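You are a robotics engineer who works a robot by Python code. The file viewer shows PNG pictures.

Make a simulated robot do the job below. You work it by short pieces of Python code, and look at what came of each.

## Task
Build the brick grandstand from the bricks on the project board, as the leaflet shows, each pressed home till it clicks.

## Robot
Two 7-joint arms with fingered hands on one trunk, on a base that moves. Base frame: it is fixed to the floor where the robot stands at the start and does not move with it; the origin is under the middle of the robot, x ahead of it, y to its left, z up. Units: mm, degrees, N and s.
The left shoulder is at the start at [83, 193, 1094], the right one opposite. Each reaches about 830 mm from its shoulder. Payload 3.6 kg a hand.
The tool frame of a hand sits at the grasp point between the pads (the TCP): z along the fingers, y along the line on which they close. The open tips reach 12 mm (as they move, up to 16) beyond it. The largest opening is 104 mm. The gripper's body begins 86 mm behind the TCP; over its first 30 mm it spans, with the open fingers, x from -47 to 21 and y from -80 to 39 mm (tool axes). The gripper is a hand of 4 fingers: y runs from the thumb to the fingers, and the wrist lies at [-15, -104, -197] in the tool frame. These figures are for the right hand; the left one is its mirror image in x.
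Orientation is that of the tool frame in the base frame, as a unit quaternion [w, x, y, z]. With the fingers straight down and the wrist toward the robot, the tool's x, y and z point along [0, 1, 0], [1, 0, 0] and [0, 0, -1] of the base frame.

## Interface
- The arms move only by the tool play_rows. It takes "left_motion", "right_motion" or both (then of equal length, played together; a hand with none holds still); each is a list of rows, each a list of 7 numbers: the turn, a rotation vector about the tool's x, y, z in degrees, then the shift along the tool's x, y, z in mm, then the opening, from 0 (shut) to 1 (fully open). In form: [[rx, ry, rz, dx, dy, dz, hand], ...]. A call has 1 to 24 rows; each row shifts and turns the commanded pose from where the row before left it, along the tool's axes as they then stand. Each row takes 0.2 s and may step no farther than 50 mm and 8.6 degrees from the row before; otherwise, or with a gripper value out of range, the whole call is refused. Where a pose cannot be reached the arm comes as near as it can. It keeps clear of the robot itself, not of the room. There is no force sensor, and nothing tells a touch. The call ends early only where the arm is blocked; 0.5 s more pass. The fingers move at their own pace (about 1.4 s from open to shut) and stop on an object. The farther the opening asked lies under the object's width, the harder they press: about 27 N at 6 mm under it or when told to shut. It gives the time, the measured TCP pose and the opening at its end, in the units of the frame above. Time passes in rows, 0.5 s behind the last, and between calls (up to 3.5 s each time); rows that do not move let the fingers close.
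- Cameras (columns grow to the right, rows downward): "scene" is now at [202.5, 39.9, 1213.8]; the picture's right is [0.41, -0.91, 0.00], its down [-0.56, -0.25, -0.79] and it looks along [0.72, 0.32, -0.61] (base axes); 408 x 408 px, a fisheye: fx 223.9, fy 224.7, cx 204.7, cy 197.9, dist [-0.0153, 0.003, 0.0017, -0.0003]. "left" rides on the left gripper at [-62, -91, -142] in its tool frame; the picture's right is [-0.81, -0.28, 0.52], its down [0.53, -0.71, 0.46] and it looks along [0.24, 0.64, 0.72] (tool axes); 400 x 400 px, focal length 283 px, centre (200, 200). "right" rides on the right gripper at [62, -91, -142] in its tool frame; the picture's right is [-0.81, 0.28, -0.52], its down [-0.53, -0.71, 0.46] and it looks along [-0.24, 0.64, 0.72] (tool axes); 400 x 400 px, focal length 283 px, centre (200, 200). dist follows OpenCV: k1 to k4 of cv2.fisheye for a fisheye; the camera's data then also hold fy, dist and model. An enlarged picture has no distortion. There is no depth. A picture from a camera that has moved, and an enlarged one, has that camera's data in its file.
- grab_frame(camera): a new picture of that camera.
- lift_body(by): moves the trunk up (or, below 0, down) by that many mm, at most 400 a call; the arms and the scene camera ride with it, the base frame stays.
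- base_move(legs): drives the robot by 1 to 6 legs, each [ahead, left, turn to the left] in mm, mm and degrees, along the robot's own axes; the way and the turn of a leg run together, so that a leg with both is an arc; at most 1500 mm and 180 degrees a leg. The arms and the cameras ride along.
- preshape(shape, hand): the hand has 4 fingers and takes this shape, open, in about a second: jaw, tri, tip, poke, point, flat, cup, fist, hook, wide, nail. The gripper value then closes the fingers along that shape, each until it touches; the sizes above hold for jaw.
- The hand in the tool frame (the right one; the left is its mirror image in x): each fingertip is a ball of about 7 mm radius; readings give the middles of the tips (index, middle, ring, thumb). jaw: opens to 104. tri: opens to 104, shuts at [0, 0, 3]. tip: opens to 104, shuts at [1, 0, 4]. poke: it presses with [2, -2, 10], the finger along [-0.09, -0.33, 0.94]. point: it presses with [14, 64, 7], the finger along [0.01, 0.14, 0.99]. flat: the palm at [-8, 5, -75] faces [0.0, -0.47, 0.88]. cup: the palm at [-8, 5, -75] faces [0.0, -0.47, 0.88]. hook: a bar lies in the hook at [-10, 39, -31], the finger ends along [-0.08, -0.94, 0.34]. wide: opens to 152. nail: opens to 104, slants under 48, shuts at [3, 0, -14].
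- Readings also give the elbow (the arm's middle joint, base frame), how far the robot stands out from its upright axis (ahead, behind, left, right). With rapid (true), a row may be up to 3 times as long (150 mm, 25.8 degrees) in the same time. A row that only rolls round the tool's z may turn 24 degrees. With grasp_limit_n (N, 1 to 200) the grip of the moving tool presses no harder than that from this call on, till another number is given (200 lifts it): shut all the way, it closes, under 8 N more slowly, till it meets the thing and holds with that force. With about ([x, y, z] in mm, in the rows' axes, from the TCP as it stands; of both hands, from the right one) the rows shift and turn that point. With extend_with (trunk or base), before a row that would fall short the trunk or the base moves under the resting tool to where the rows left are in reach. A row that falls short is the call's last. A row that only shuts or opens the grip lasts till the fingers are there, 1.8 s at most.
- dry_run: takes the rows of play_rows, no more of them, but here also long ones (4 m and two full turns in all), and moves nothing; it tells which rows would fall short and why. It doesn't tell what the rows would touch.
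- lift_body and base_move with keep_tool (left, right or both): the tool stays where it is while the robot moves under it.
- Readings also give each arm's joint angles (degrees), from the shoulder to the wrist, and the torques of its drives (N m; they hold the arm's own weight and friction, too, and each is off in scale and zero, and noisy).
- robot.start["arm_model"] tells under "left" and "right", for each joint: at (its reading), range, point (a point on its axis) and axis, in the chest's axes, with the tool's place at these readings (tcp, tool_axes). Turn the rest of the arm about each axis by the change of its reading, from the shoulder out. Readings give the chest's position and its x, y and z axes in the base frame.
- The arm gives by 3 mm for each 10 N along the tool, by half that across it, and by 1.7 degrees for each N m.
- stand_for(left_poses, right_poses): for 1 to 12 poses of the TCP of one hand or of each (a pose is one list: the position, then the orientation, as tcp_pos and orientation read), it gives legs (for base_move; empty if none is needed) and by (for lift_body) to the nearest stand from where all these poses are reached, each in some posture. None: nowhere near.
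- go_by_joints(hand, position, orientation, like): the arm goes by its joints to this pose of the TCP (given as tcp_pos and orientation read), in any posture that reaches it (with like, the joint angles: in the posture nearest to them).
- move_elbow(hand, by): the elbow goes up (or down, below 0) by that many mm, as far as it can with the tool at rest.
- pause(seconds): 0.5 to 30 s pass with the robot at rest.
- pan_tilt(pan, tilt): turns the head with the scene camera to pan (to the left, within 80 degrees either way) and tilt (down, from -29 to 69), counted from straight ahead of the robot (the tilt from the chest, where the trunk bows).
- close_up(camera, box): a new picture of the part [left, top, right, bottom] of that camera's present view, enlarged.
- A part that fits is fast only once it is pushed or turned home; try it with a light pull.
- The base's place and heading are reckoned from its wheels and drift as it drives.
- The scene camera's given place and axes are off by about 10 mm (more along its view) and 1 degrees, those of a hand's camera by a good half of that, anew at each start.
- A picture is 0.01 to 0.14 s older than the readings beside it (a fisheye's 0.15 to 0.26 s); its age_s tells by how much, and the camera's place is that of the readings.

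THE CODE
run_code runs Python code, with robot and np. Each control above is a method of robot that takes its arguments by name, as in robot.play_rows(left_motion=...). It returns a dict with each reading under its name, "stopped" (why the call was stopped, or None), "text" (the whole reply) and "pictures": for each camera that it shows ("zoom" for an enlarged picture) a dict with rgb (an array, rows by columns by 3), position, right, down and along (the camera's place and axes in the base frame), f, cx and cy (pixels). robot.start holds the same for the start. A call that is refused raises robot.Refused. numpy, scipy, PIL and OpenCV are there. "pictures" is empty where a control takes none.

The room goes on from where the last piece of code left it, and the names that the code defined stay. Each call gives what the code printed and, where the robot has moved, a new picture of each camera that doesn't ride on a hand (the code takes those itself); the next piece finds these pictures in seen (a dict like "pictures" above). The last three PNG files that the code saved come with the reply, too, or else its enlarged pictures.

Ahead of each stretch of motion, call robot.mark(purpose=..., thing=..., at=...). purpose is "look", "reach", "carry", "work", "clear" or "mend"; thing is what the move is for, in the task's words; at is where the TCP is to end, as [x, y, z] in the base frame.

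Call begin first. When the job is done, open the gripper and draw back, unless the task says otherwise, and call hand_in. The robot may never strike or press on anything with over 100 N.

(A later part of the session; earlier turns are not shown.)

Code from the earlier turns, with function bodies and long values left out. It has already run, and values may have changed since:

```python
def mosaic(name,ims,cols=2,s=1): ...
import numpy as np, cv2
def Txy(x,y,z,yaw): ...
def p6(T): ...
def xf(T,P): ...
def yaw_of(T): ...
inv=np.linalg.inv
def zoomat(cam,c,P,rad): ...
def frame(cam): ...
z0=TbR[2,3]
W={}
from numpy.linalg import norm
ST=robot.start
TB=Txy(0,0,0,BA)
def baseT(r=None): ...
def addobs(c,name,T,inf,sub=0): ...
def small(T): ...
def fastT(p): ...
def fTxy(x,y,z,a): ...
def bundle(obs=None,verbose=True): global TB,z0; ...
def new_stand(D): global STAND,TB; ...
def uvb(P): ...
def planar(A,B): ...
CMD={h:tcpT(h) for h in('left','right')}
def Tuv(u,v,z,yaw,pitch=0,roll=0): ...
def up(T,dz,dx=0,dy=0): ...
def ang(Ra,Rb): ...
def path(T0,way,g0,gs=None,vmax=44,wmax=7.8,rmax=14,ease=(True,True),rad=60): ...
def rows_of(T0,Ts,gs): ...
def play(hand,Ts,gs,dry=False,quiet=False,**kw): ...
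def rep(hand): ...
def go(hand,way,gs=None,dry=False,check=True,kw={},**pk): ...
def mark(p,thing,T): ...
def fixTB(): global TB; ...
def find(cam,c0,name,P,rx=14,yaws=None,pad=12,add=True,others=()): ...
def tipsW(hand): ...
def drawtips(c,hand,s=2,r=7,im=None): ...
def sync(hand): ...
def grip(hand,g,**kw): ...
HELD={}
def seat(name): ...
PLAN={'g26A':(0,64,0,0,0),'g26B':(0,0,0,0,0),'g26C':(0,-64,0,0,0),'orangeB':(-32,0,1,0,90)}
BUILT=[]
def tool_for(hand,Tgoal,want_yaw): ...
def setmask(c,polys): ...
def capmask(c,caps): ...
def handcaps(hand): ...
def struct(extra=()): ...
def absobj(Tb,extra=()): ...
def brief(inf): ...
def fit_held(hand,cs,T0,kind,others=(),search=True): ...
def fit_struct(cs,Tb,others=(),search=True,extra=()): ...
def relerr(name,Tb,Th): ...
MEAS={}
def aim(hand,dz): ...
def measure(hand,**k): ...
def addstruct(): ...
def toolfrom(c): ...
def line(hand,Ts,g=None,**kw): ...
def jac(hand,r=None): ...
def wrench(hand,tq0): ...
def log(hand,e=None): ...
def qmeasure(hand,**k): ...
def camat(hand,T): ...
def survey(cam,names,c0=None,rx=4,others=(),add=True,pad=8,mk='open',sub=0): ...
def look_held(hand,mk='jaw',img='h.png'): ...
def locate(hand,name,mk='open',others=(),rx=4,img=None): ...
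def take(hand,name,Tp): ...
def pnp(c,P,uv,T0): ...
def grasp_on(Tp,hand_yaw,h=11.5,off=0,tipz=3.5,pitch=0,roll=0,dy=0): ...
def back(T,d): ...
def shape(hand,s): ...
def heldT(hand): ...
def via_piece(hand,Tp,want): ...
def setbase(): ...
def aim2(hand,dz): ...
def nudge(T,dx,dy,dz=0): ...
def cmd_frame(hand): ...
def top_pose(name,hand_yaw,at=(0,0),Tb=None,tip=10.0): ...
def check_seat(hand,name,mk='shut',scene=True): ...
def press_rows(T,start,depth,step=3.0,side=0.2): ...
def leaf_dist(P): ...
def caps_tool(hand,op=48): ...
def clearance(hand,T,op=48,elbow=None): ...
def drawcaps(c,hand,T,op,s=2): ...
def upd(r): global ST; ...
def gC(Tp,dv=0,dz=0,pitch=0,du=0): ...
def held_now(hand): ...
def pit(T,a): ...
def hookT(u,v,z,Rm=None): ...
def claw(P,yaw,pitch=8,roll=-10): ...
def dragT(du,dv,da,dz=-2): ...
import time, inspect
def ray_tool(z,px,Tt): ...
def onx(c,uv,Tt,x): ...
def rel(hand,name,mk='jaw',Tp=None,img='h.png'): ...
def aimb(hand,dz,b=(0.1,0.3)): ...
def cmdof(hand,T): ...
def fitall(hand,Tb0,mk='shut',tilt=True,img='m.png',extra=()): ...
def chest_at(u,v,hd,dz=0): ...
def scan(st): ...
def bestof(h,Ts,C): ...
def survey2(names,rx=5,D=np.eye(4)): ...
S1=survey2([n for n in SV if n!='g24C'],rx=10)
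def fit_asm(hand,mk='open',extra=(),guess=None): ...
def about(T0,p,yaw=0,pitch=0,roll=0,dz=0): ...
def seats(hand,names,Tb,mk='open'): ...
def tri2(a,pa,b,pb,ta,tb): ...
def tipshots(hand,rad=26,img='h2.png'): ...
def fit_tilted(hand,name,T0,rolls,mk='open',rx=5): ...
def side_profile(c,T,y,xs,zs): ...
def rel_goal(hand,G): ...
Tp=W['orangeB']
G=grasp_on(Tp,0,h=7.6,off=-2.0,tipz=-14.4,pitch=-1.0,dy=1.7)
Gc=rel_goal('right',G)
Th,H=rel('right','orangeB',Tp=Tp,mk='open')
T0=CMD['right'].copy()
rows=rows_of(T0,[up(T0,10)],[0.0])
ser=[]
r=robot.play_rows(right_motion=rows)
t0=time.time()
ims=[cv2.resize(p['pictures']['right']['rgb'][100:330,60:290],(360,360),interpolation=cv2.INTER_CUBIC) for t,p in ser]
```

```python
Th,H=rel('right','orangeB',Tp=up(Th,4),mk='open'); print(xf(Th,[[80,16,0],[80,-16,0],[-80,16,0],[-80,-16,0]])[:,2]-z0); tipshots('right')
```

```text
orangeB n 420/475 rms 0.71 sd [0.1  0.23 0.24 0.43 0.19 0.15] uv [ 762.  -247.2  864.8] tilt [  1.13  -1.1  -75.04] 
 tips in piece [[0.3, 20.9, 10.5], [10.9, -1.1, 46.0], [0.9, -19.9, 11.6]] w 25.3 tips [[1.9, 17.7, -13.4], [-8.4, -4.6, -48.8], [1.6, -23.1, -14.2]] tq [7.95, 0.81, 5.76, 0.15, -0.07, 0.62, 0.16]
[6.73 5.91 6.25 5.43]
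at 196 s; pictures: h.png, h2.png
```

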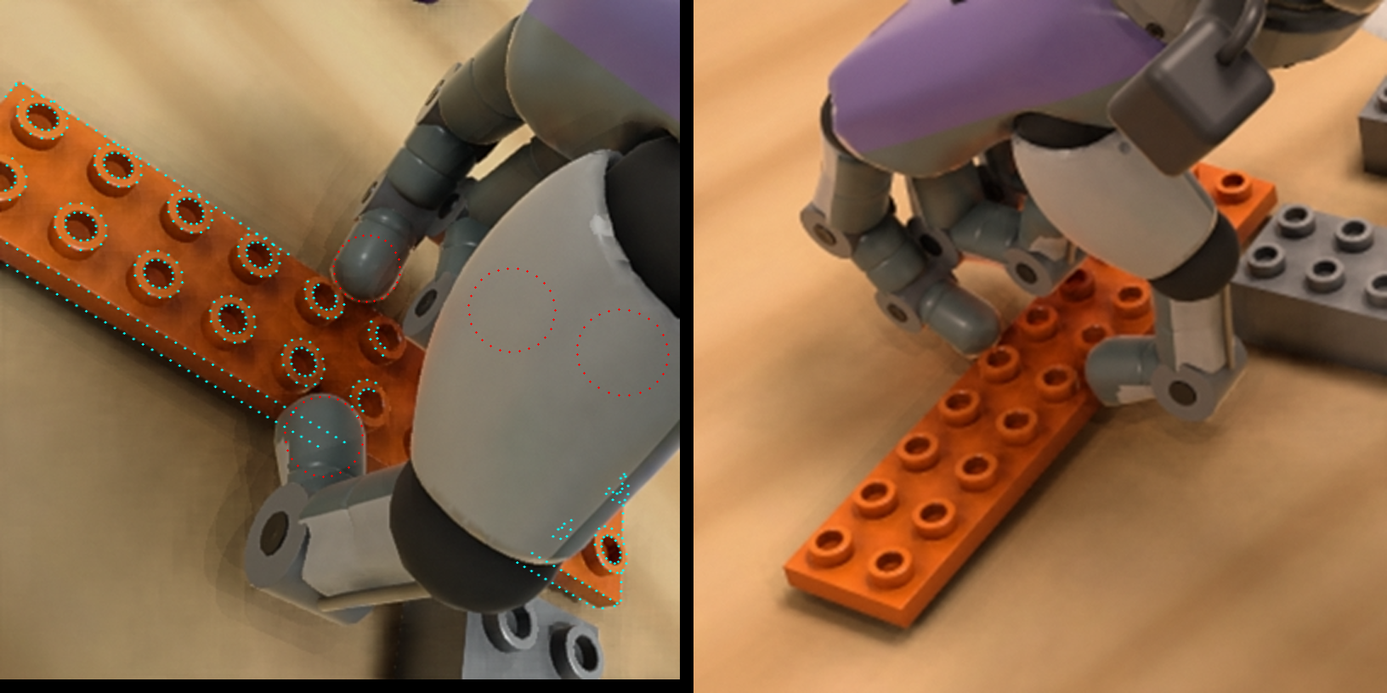

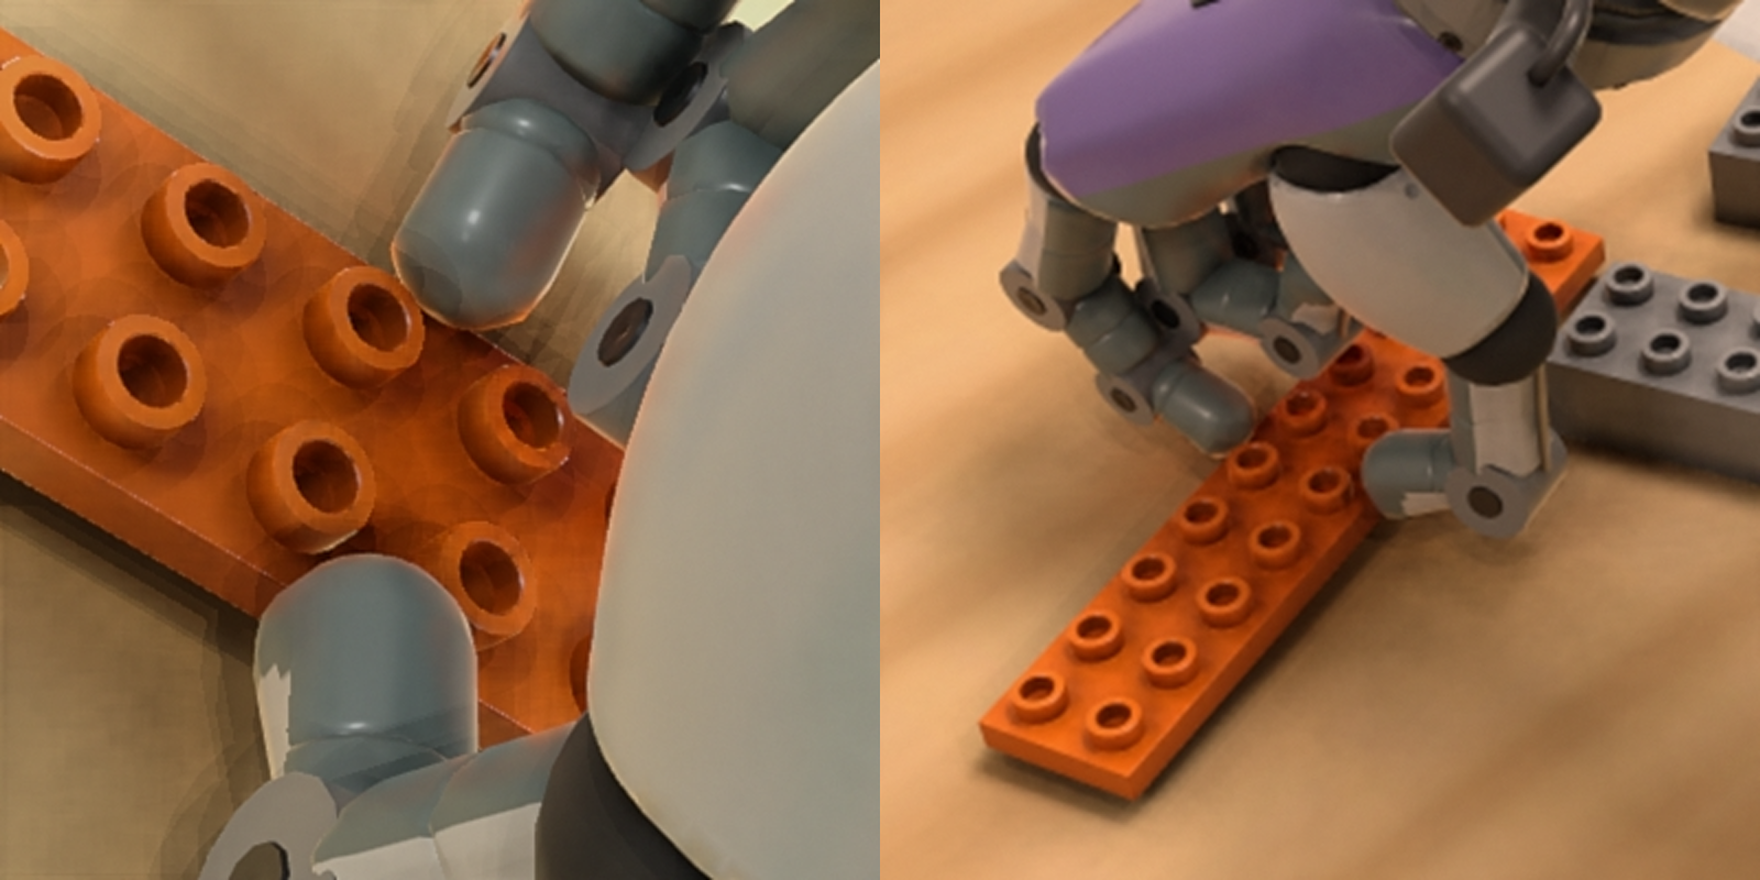

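```python
HELD['right']=('orangeB',H)
def creep(a,b,box):
    "image shift of the piece between two pictures, px"
    g=[cv2.cvtColor(x['rgb'][box[1]:box[3],box[0]:box[2]],cv2.COLOR_RGB2GRAY).astype(np.float32) for x in(a,b)]
    return cv2.phaseCorrelate(g[0],g[1],cv2.createHanningWindow(g[0].shape[::-1],cv2.CV_32F))
c0=frame('right'); Pz=xf(Th,[[-16,0,8]])[0]; box=None
za=zoomat('right',c0,Pz,16)
r=upd(robot.pause(seconds=0.5)); print(r['time'],r['right_fingertips'],r['right_grip_width'])
c1=frame('right'); zb=zoomat('right',c1,xf(toolfrom(c1)@inv(toolfrom(c0)),[Pz])[0],16)
print(creep(za,zb,(20,60,260,380)),za['f'],za['cx']-zb['cx'],za['cy']-zb['cy'],norm(Pz-c0['position']))
Th2,H2=rel('right','orangeB',mk='open'); print(p6(inv(H)@H2))
```

```text
197.0 [[1.9, 17.7, -13.4], [-8.4, -4.6, -48.8], [-25.5, -6.4, -56.7], [1.6, -23.1, -14.2]] 25.3
((-0.019443234059792758, 0.0834344978845536), 0.9407956878344218) 2060.6 0.0 0.0 165.62073815225585
orangeB n 417/476 rms 0.66 sd [0.1  0.22 0.24 0.43 0.2  0.15] uv [ 762.2 -247.4  864.9] tilt [  1.08  -1.02 -75.07] 
 tips in piece [[0.3, 20.9, 10.5], [10.9, -1.1, 46.0], [0.8, -19.9, 11.5]] w 25.3 tips [[1.9, 17.7, -13.4], [-8.4, -4.6, -48.8], [1.6, -23.1, -14.2]] tq [7.53, 0.41, 5.76, 0.14, -0.13, 0.7, 0.22]
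[ 0.02 -0.04  0.02 -0.08  0.03  0.  ]
at 197 s; pictures: scene, h.png
```

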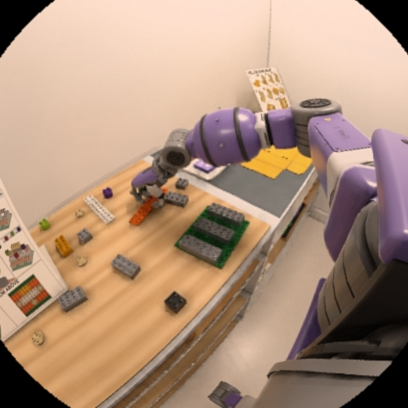

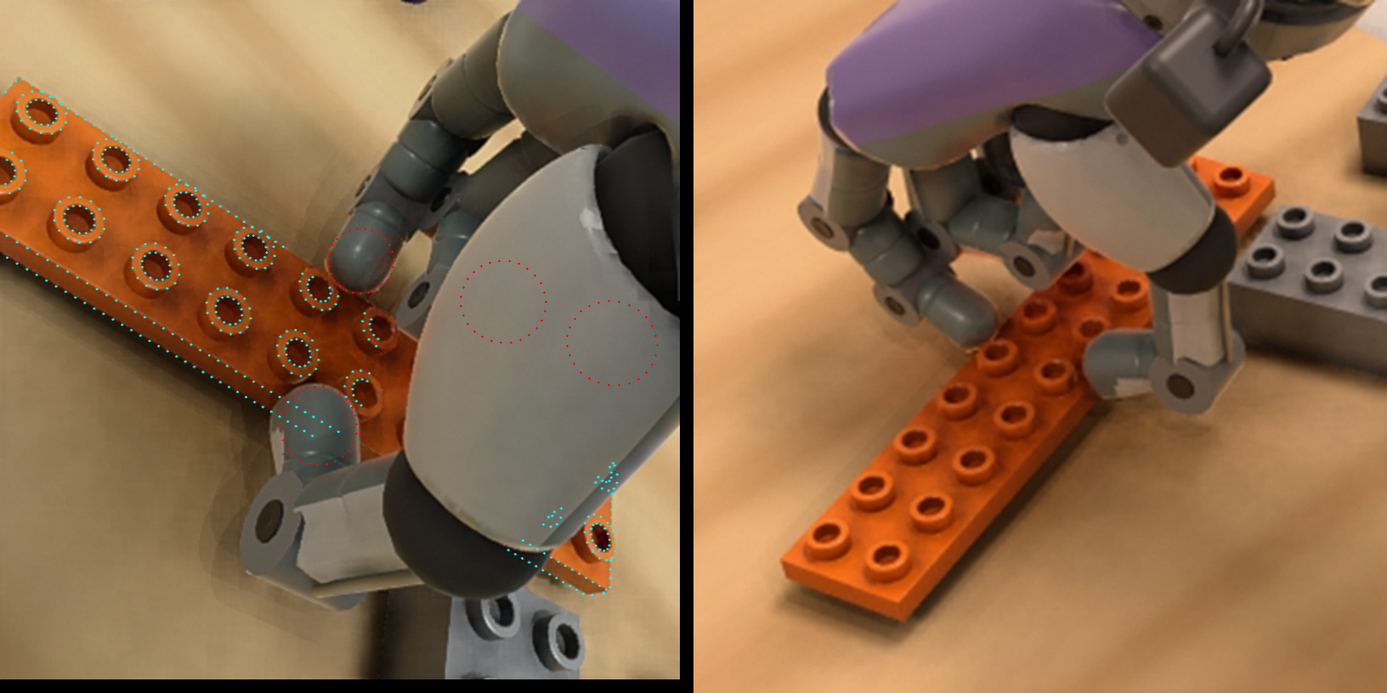

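```python
HELD['right']=('orangeB',H2)
Tg=tool_for('right',W['base']@seat('orangeB'),7); T0=CMD['right'].copy()
print(uvb(Tg[:3,3]),uvb(T0[:3,3]))
A=up(T0,36); B=up(Tg,20,10,0); C=up(Tg,10)
mark('carry','orange 2x10 plate',Tg)
go('right',[A,B,C],vmax=24,wmax=5,rad=16)
e=measure('right',mk='open')
```

```text
[[ 531.26 -286.41  881.08]] [[ 767.5  -247.78  861.83]]
15 rows: every row is in reach
right t 200.4 uv [ 530.69 -286.28  891.1 ] meas-cmd(tool) [ 0.21 -0.54 -0.01  0.3   0.18 -0.07] w 25.3 q [109.9, 120.8, -103.9, 136.4, 64.6, -37.6, 21.7] elb [ 167. -394. 1184.] chest z 1179.0
held n 845/943 rms 0.66 sd [0.05 0.15 0.16 0.3  0.18 0.13] moved in hand [ 0.05  0.07 -0.06  0.47  0.06 -0.02]
struct n 1536/1705 rms 0.80 sd [0.09 0.05 0.1  0.09 0.09 0.05] vs map [ 2.39 -0.18 -0.91  0.11  0.01  0.13]
ERR hand cam [-0.17 -0.16 10.28  0.07 -0.26 -0.07]
ERR scene    [-0.09 -0.66  9.91  0.16 -0.07 -0.09] n 1072/1314 rms 0.85 sd [0.2  0.33 0.42 0.12 0.11 0.06] | n 512/639 rms 0.61 sd [0.98 0.42 1.12 0.49 0.3  0.14]
at 200 s; pictures: scene, m.png
```

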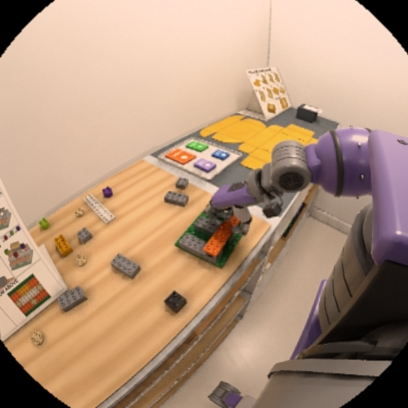

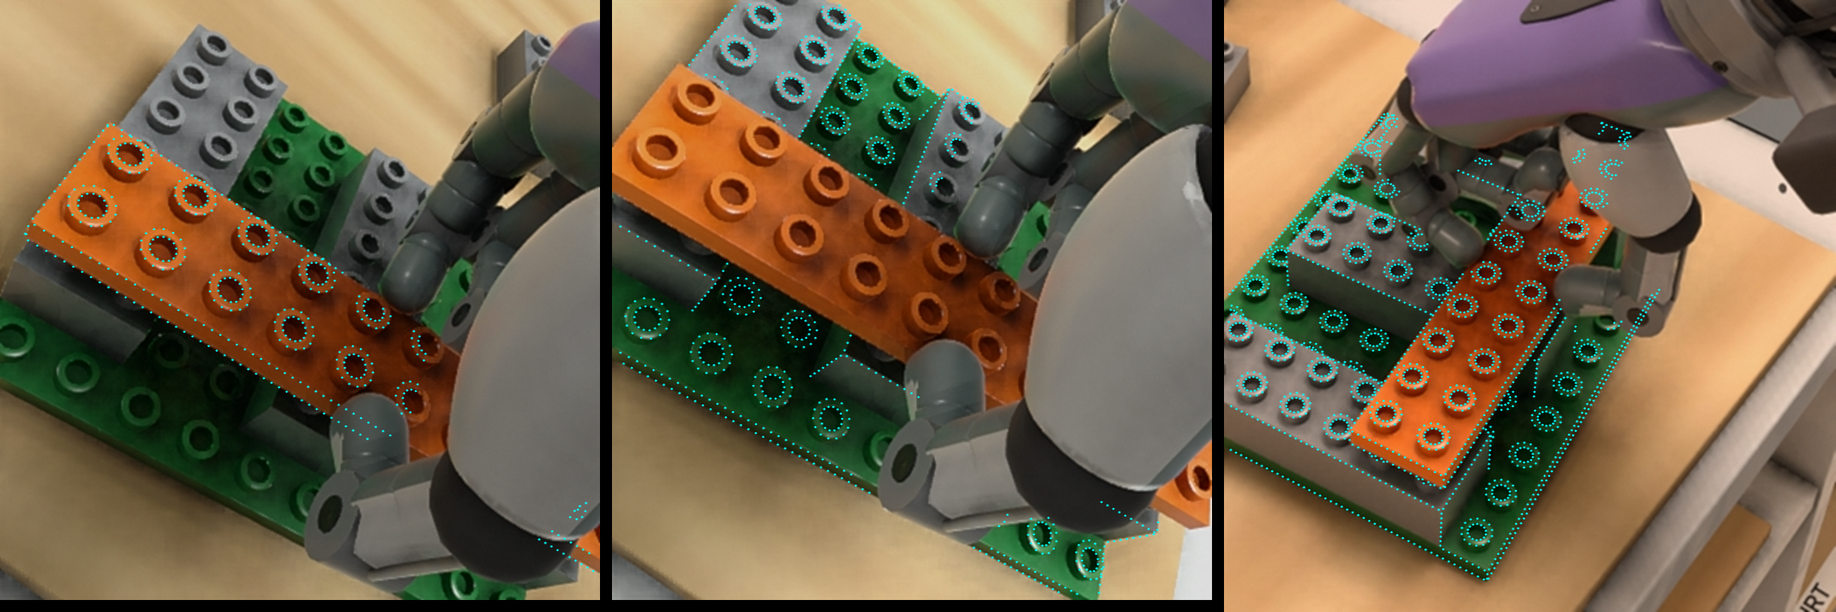

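```python
line('right',[aimb('right',z,(0.1,0.1)) for z in (8,6,4.8,3.8,2.9,2.3)])
e=measure('right',mk='open'); print(ST['right_fingertips'])
```

```text
right t 201.8 uv [ 531.36 -286.82  886.4 ] meas-cmd(tool) [-0.66 -0.29 -3.31  0.04  0.26  0.  ] w 25.2 q [109.9, 120.0, -105.4, 136.1, 62.7, -36.7, 23.0] elb [ 171. -395. 1180.] chest z 1179.0
held n 874/969 rms 0.67 sd [0.05 0.13 0.14 0.29 0.13 0.1 ] moved in hand [ 0.01 -0.02  0.24  0.28 -0.19  0.09]
struct n 1569/1779 rms 0.80 sd [0.09 0.04 0.1  0.09 0.08 0.05] vs map [1.16 0.6  0.   0.18 0.03 0.02]
ERR hand cam [ 0.24  0.01  3.71 -0.14 -0.52 -0.04]
ERR scene    [ 0.4  -0.76  2.88 -0.18 -0.35 -0.04] n 1079/1291 rms 0.82 sd [0.2  0.33 0.42 0.11 0.1  0.06] | n 511/646 rms 0.62 sd [1.07 0.46 1.26 0.49 0.32 0.14]
[[3.0, 18.3, -13.9], [-8.4, -4.6, -48.8], [-25.5, -6.4, -56.7], [2.4, -23.9, -14.9]]
at 202 s; pictures: scene, m.png
```

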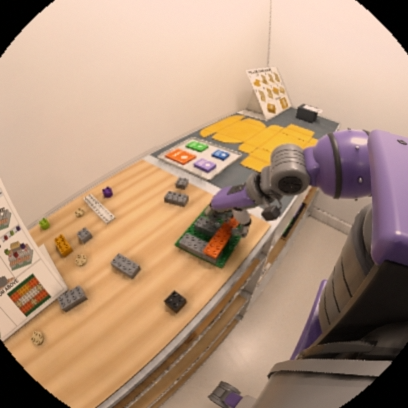

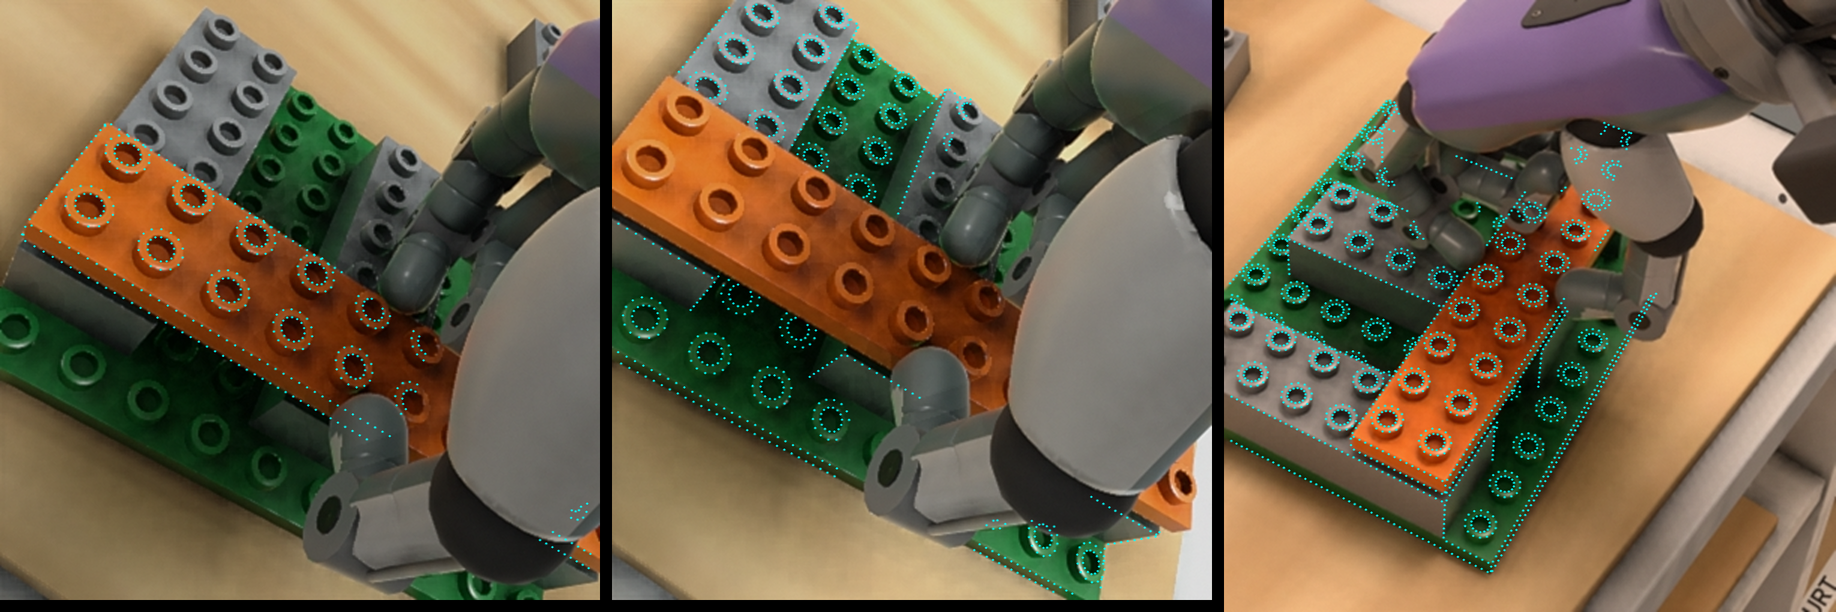

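```python
setbase(); Tb=W['base']; S=Tb@seat('orangeB')
Tc=CMD['right'].copy(); D=MEAS['cmd'][:3,3]-MEAS['Tt'][:3,3]; D[2]=0
# tips on the studs 8 mm right of the middle; P0: tips' undersides at the stud tops of the seated plate
P0=grasp_on(S,7,h=6.4+4.3+7.8,off=-8-3.0,tipz=-14.2,pitch=-2,dy=2.5); P0[:3,3]+=D
mark('work','orange 2x10 plate',P0)
play('right',[up(Tc,3),up(Tc,4),up(Tc,10),up(Tc,17),up(P0,10),up(P0,9),up(P0,8)],[0.33,0.37,0.37,0.3,0.1,0.02,0.02],grasp_limit_n=1)
HELD['right']=('orangeB',inv(toolfrom(frame('right')))@S@Txy(0,0,3.3,0))
e=measure('right',mk='open'); print('tips in piece',xf(inv(HELD['right'][1]),ST['right_fingertips']).round(1)[[0,3]])
```

```text
right t 204.8 uv [ 533.18 -293.97  897.6 ] meas-cmd(tool) [ 0.78  1.04 -1.37  0.02  0.29  0.13] w 4.9 q [109.2, 122.7, -103.7, 136.1, 64.7, -34.3, 20.4] elb [ 157. -389. 1185.] chest z 1179.0
held n 906/1079 rms 0.76 sd [0.05 0.16 0.19 0.28 0.2  0.15] moved in hand [-1.56 -1.38  0.53 -0.99 -0.03  0.09]
struct n 1874/2112 rms 0.79 sd [0.08 0.04 0.1  0.09 0.08 0.04] vs map [ 1.03 -1.48  0.34  0.09 -0.07  0.06]
ERR hand cam [ 0.38 -0.01  3.53 -0.06 -0.92  0.03]
ERR scene    [ 0.58 -0.84  2.61 -0.05 -0.85  0.05] n 1349/1566 rms 0.79 sd [0.16 0.28 0.36 0.09 0.09 0.05] | n 489/597 rms 0.62 sd [1.07 0.45 1.26 0.51 0.35 0.14]
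tips in piece [[-6.8 -9.9 21.3]
 [-7.7  8.4 24.6]]
at 205 s; pictures: scene, m.png
```

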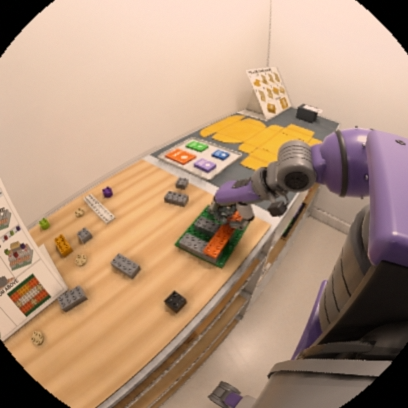

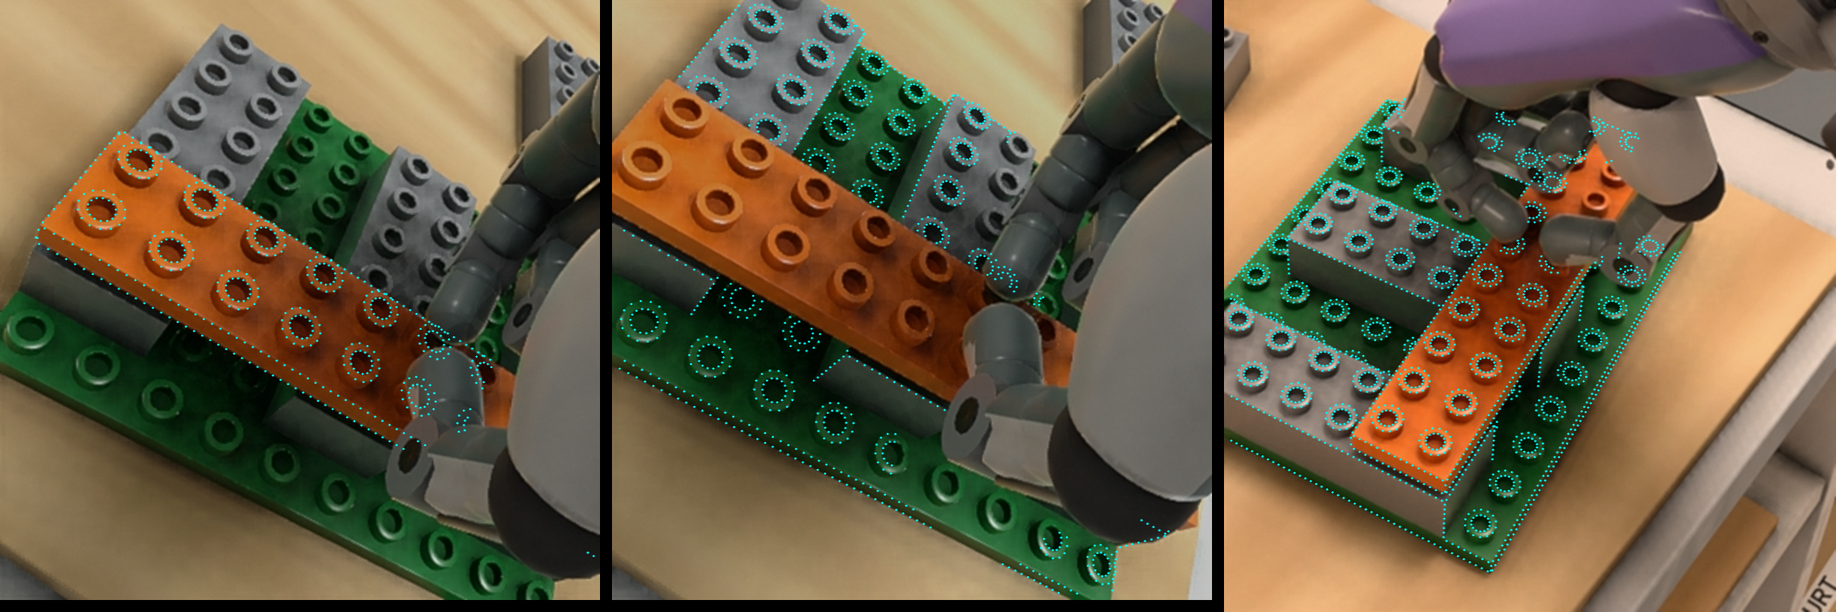

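```python
tq0=np.array(ST['right_joint torques'])
line('right',[up(P0,z) for z in (4,1,-2,-5,-8,-10,-10)])
print(wrench('right',tq0)[0], ST['right_fingertips'])
HELD['right']=('orangeB',inv(toolfrom(frame('right')))@S@Txy(0,0,1.0,0))
e=measure('right',mk='open'); print('tips in piece',xf(inv(HELD['right'][1]),ST['right_fingertips']).round(1)[[0,3]])
```

```text
right t 206.3 uv [ 534.09 -293.75  888.3 ] meas-cmd(tool) [  0.87   2.28 -10.04  -0.71   0.2    0.03] w 6.4 q [112.2, 121.6, -109.2, 134.8, 60.5, -33.3, 21.8] elb [ 161. -393. 1177.] chest z 1184.7
[ -3.6   -0.84 -21.44] [[4.0, 7.4, -16.1], [-9.4, -4.2, -49.1], [-24.4, -7.5, -56.2], [2.2, -8.8, -18.2]]
held n 846/1022 rms 0.69 sd [0.05 0.15 0.17 0.27 0.17 0.13] moved in hand [-0.7  -0.45  1.8   0.43 -0.05  0.04]
struct n 1801/2008 rms 0.81 sd [0.08 0.04 0.09 0.08 0.08 0.05] vs map [ 0.06 -0.57 -0.07  0.22  0.06  0.09]
ERR hand cam [ 0.36  0.02  2.84 -0.17  0.37 -0.04]
ERR scene    [ 0.51 -0.56  2.    0.26  0.41  0.13] n 1265/1458 rms 0.81 sd [0.17 0.3  0.38 0.1  0.09 0.05] | n 458/565 rms 0.65 sd [1.04 0.49 1.26 0.51 0.32 0.16]
tips in piece [[ -6.6 -11.1  17.4]
 [ -8.3   5.2  18.7]]
at 206 s; pictures: scene, m.png
```

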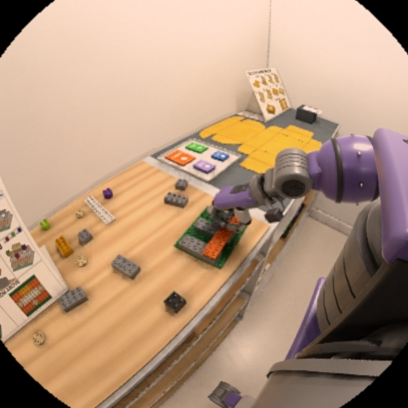

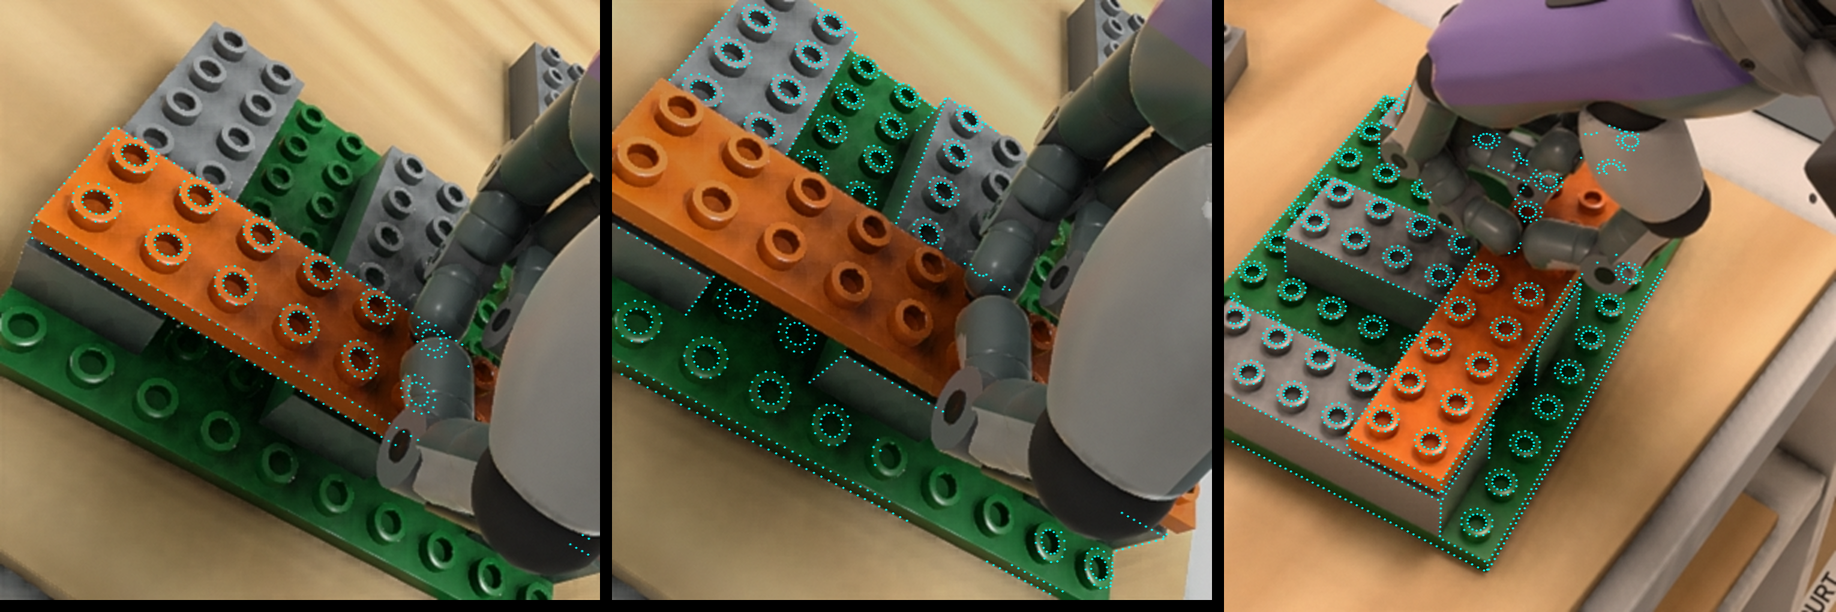

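```python
line('right',[up(P0,z,-0.5*k,0) for k,z in enumerate((-12.5,-15,-17,-17))])
print(wrench('right',tq0)[0], ST['right_fingertips'])
HELD['right']=('orangeB',inv(toolfrom(frame('right')))@S@Txy(0,0,1.0,0))
e=measure('right',mk='open'); print('tips in piece',xf(inv(HELD['right'][1]),ST['right_fingertips']).round(1)[[0,3]])
```

```text
right t 207.2 uv [ 534.06 -294.16  885.  ] meas-cmd(tool) [  0.27   3.81 -13.69  -0.93   0.07   0.03] w 7.4 q [112.2, 121.4, -109.9, 134.6, 59.5, -32.4, 22.3] elb [ 161. -393. 1177.] chest z 1184.7
[ -4.91   3.01 -26.44] [[4.5, 7.5, -17.6], [-9.4, -4.2, -49.1], [-24.5, -6.7, -56.6], [2.2, -7.7, -18.7]]
held n 828/1013 rms 0.67 sd [0.05 0.16 0.17 0.26 0.17 0.14] moved in hand [ 0.34  0.86  1.25  1.36 -0.68  0.1 ]
struct n 1773/1963 rms 0.79 sd [0.09 0.04 0.09 0.08 0.08 0.05] vs map [-1.11  0.4   0.79  0.1  -0.05  0.14]
ERR hand cam [ 0.27  0.06  1.48  0.59  1.4  -0.04]
ERR scene    [ 0.7  -0.91  0.24  0.77  1.18  0.15] n 1210/1417 rms 0.78 sd [0.18 0.31 0.39 0.1  0.1  0.05] | n 463/562 rms 0.67 sd [1.17 0.56 1.36 0.51 0.34 0.17]
tips in piece [[ -5.7 -11.   18.1]
 [ -8.    4.3  18.1]]
at 207 s; pictures: scene, m.png
```

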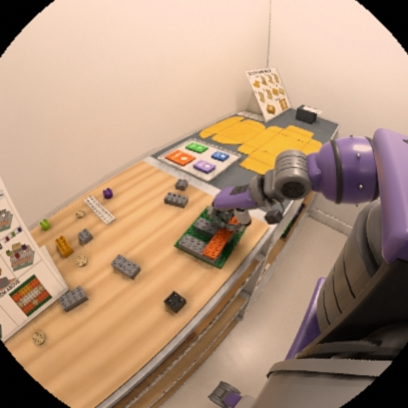

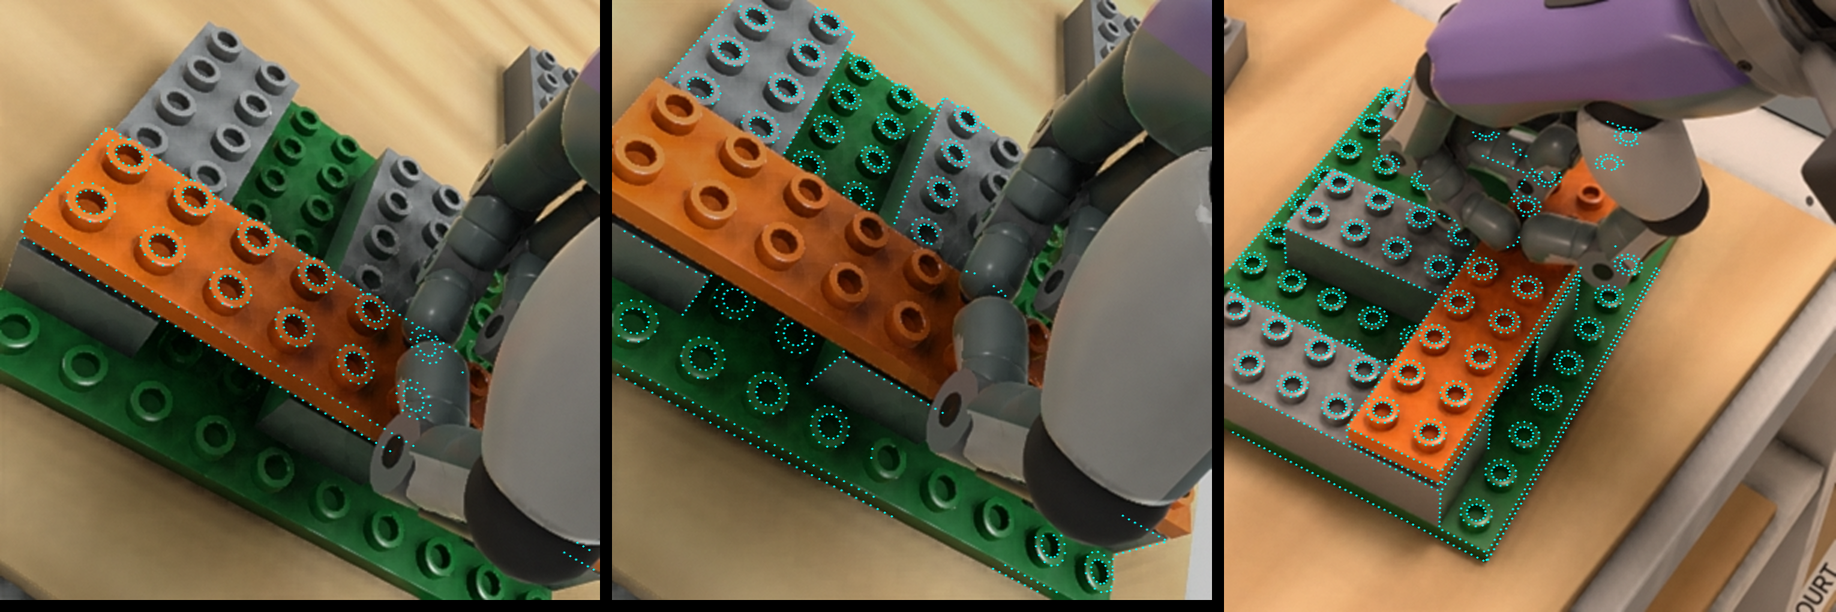

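```python
line('right',[up(P0,z,-2.0-0.7*k,0.3*k) for k,z in enumerate((-19.5,-22,-24,-24))])
print(wrench('right',tq0)[0], ST['right_fingertips'])
HELD['right']=('orangeB',inv(toolfrom(frame('right')))@S@Txy(0,0,0.5,0))
e=measure('right',mk='open'); print('tips in piece',xf(inv(HELD['right'][1]),ST['right_fingertips']).round(1)[[0,3]])
```

```text
right t 208.1 uv [ 532.26 -293.24  883.  ] meas-cmd(tool) [  0.19   4.77 -18.65  -1.44   0.12  -0.13] w 8.5 q [112.2, 121.5, -110.8, 134.7, 58.2, -31.5, 22.9] elb [ 160. -390. 1178.] chest z 1184.6
[ -5.96   6.2  -33.5 ] [[5.0, 6.5, -17.4], [-9.4, -4.2, -49.1], [-24.5, -6.7, -56.6], [0.3, -7.6, -20.8]]
held n 813/1018 rms 0.68 sd [0.05 0.16 0.16 0.26 0.16 0.13] moved in hand [-0.14 -0.6  -0.08 -0.67  0.    0.1 ]
struct n 1722/1949 rms 0.74 sd [0.09 0.04 0.09 0.08 0.07 0.05] vs map [ 0.36 -0.05  0.63  0.11 -0.18  0.1 ]
ERR hand cam [ 0.32  0.02 -0.11 -0.11 -0.49  0.  ]
ERR scene    [ 0.57 -0.84 -1.24  0.01 -0.61  0.06] n 1178/1389 rms 0.78 sd [0.18 0.31 0.4  0.1  0.1  0.05] | n 453/553 rms 0.68 sd [1.16 0.51 1.39 0.54 0.39 0.17]
tips in piece [[ -4.4 -10.   16.6]
 [ -9.1   4.3  19.3]]
at 208 s; pictures: scene, m.png
```

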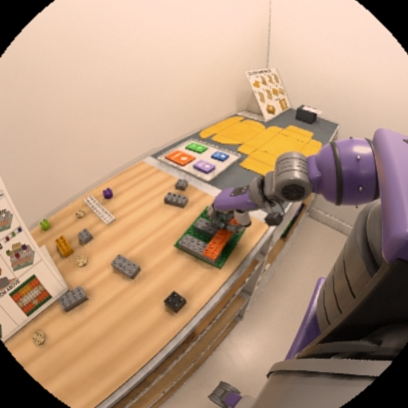

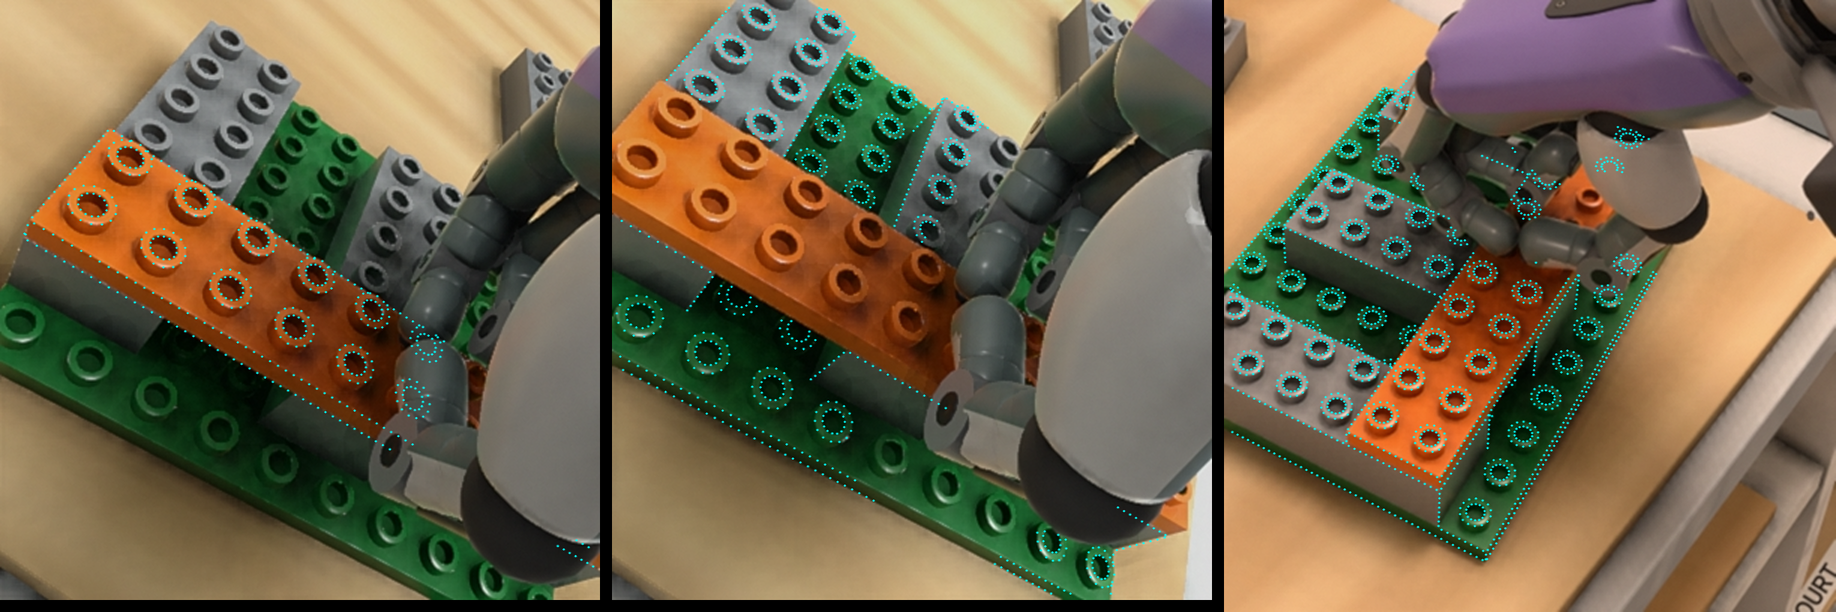

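```python
setbase(); mark('clear','orange 2x10 plate',up(P0,12))
play('right',[up(P0,-14,-2),up(P0,-3),up(P0,5),up(P0,12)],[0.02,0.04,0.1,0.16])
HELD['right']=('orangeB',inv(toolfrom(frame('right')))@W['base']@seat('orangeB')@Txy(0,0,0.3,0))
e=measure('right',mk='open')
```

```text
right t 209.3 uv [ 531.72 -293.58  902.1 ] meas-cmd(tool) [ 1.35 -0.34 -1.92 -0.04  0.19  0.12] w 16.3 q [110.5, 122.9, -104.3, 136.2, 65.2, -35.4, 19.7] elb [ 156. -387. 1184.] chest z 1182.4
held n 952/1091 rms 0.68 sd [0.05 0.18 0.23 0.26 0.26 0.18] moved in hand [-0.41 -1.6  -0.5  -0.79 -0.14 -0.15]
struct n 2056/2274 rms 0.71 sd [0.08 0.04 0.09 0.08 0.07 0.04] vs map [ 1.2  -0.46 -0.04  0.18  0.03 -0.18]
ERR hand cam [ 0.38  0.03 -0.17 -0.04 -0.82  0.03]
ERR scene    [ 0.6  -1.01 -1.37 -0.13 -0.67 -0.02] n 1337/1588 rms 0.80 sd [0.16 0.28 0.36 0.09 0.09 0.05] | n 579/674 rms 0.66 sd [1.1  0.47 1.34 0.48 0.3  0.12]
at 209 s; pictures: scene, m.png
```

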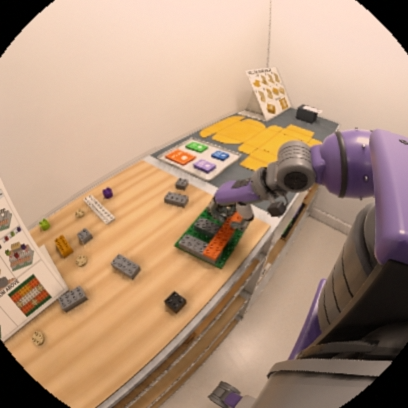

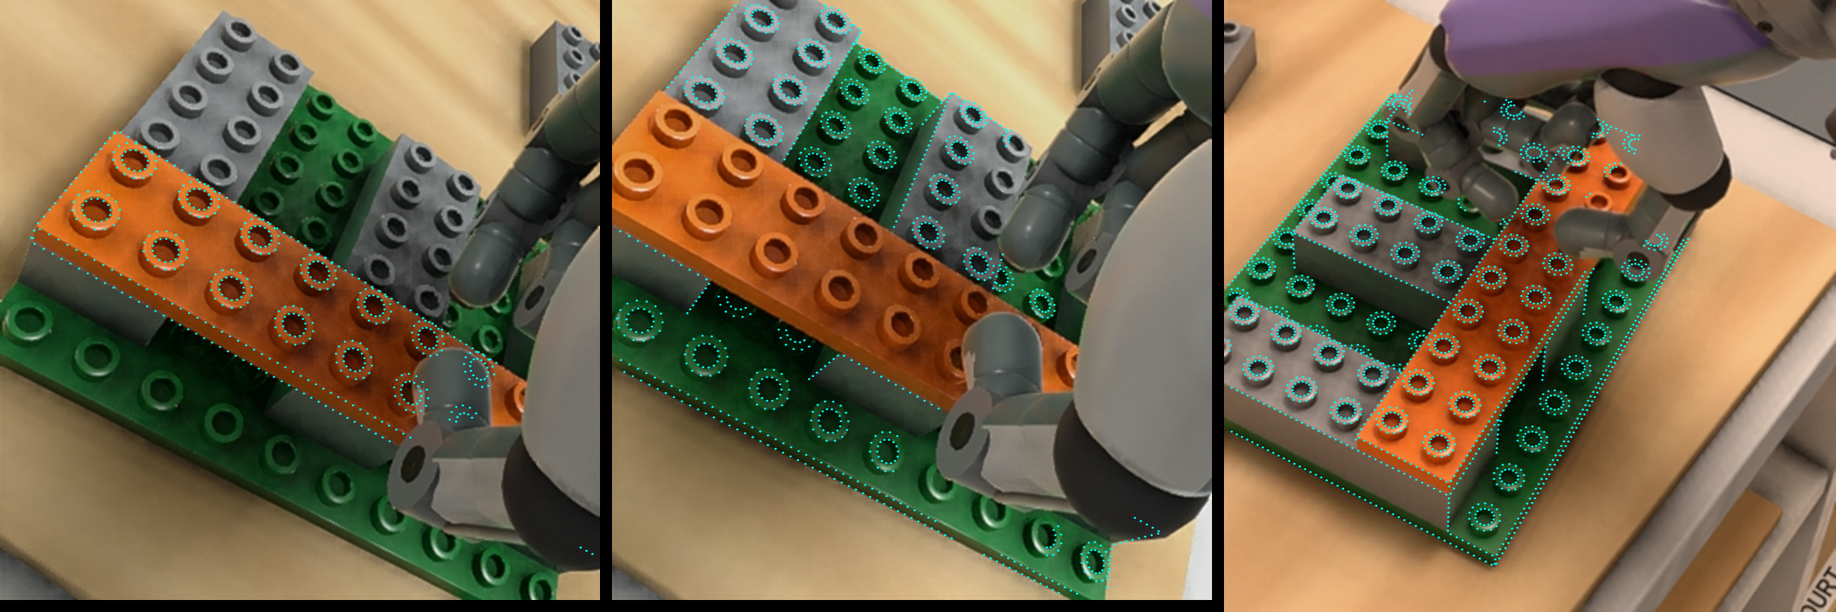

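```python
BUILT.append('orangeB'); HELD.pop('right'); setbase()
PLAN.update(g24B=(16,64,1,0,0),g24A=(16,0,1,0,0),g24C=(16,-64,1,0,0))
def ngrasp(Tp,yaw,h,hand='right',off=0,pitch=-1.5,roll=0):
    s=1 if hand=='right' else -1
    return grasp_on(Tp,yaw,h=h,off=off-2.0*s,tipz=-14.3,pitch=pitch,roll=roll,dy=2.0)
G=ngrasp(W['g24B'],100,14.5); T0=CMD['right'].copy()
mark('reach','grey 2x4 brick',G)
go('right',[up(T0,12,8,6),up(G,42),up(G,24)],gs=[0.2,0.42,0.42],rad=25,kw=dict(grasp_limit_n=200))
Tp=locate('right','g24B',mk='open',rx=6,img='h.png'); print(ST['right_fingertips'])
```

```text
16 rows: every row is in reach
right t 212.8 uv [657.04 -69.31 883.5 ] meas-cmd(tool) [-1.1   0.03 -0.62 -0.23  0.25  0.12] w 43.2 q [108.8, 61.9, -95.0, 100.0, 120.7, -60.7, -71.2] elb [ 471. -348. 1141.] chest z 1180.7
g24B vs map [-1.8  -1.37 -2.46  0.    0.   -0.26] score 0.47 n 257/284 rms 0.79 sd [0.18 0.37 0.51 0.24]
[[2.1, 28.7, -13.3], [-9.5, -4.0, -47.1], [-25.0, -7.2, -55.9], [2.2, -29.4, -15.0]]
at 213 s; pictures: scene, h.png
```

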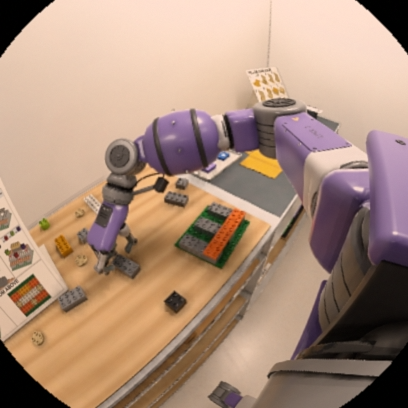

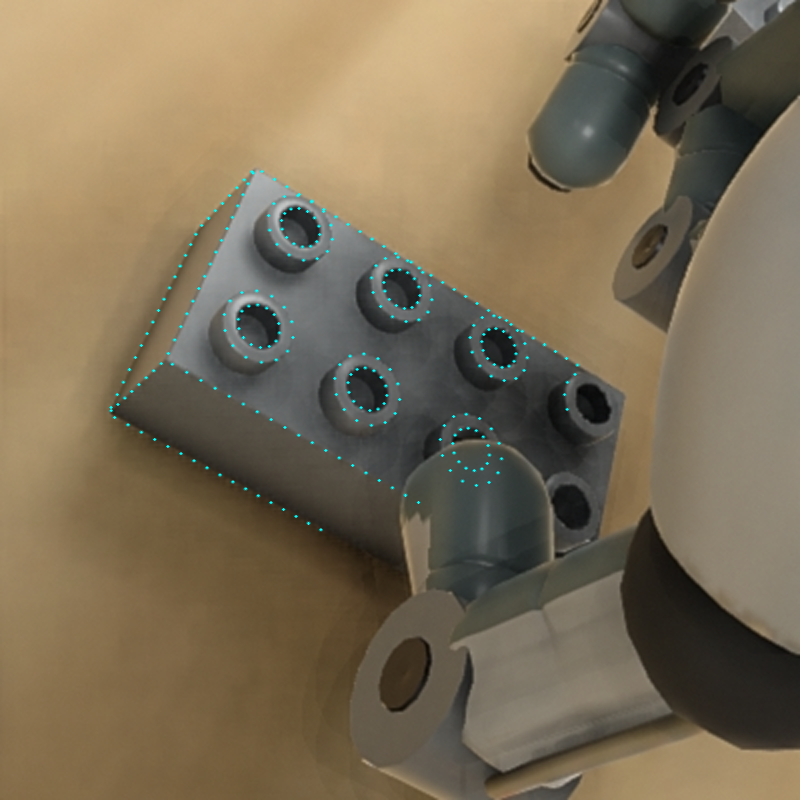

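```python
Tp=Txy(*(Tp[:3,3]*0.6+0.4*S1['g24B'][:3,3]),yaw_of(Tp))
G=ngrasp(Tp,100,14.0); Gc=rel_goal('right',G)
line('right',[up(Gc,15),up(Gc,6),up(Gc,1.5),Gc])
grip('right',0.0,grasp_limit_n=1); rep('right')
Th,H=rel('right','g24B',Tp=Tp,mk='open')
```

```text
right t 213.9 uv [654.13 -71.39 857.6 ] meas-cmd(tool) [ 1.09 -0.61 -0.71  0.08 -0.01 -0.37] w 43.2 q [105.5, 61.3, -95.3, 98.7, 119.6, -58.6, -73.6] elb [ 473. -346. 1132.] chest z 1180.7
grip 25.2 [[3.5, 19.2, -12.9], [-8.6, -4.0, -48.3], [-25.0, -7.2, -55.9], [1.9, -22.8, -13.3]] None
right t 215.2 uv [653.15 -71.8  856.7 ] meas-cmd(tool) [ 2.13 -0.85  0.19  0.16  0.12 -0.14] w 25.2 q [105.5, 61.4, -95.3, 98.7, 119.6, -58.7, -73.5] elb [ 471. -346. 1132.] chest z 1180.7
g24B n 164/173 rms 0.78 sd [0.25 0.72 0.79 0.66 0.56 0.38] uv [651.6 -74.4 857.2] tilt [ 0.73  0.11 11.3 ] 
 tips in piece [[-1.4, 21.1, 13.7], [10.6, -2.6, 48.8], [0.2, -20.9, 13.6]] w 25.2 tips [[3.5, 19.2, -12.9], [-8.6, -4.0, -48.3], [1.9, -22.8, -13.3]] tq [7.58, 1.37, 4.39, 0.42, 0.19, 0.21, 0.13]
at 215 s; pictures: scene, h.png
```

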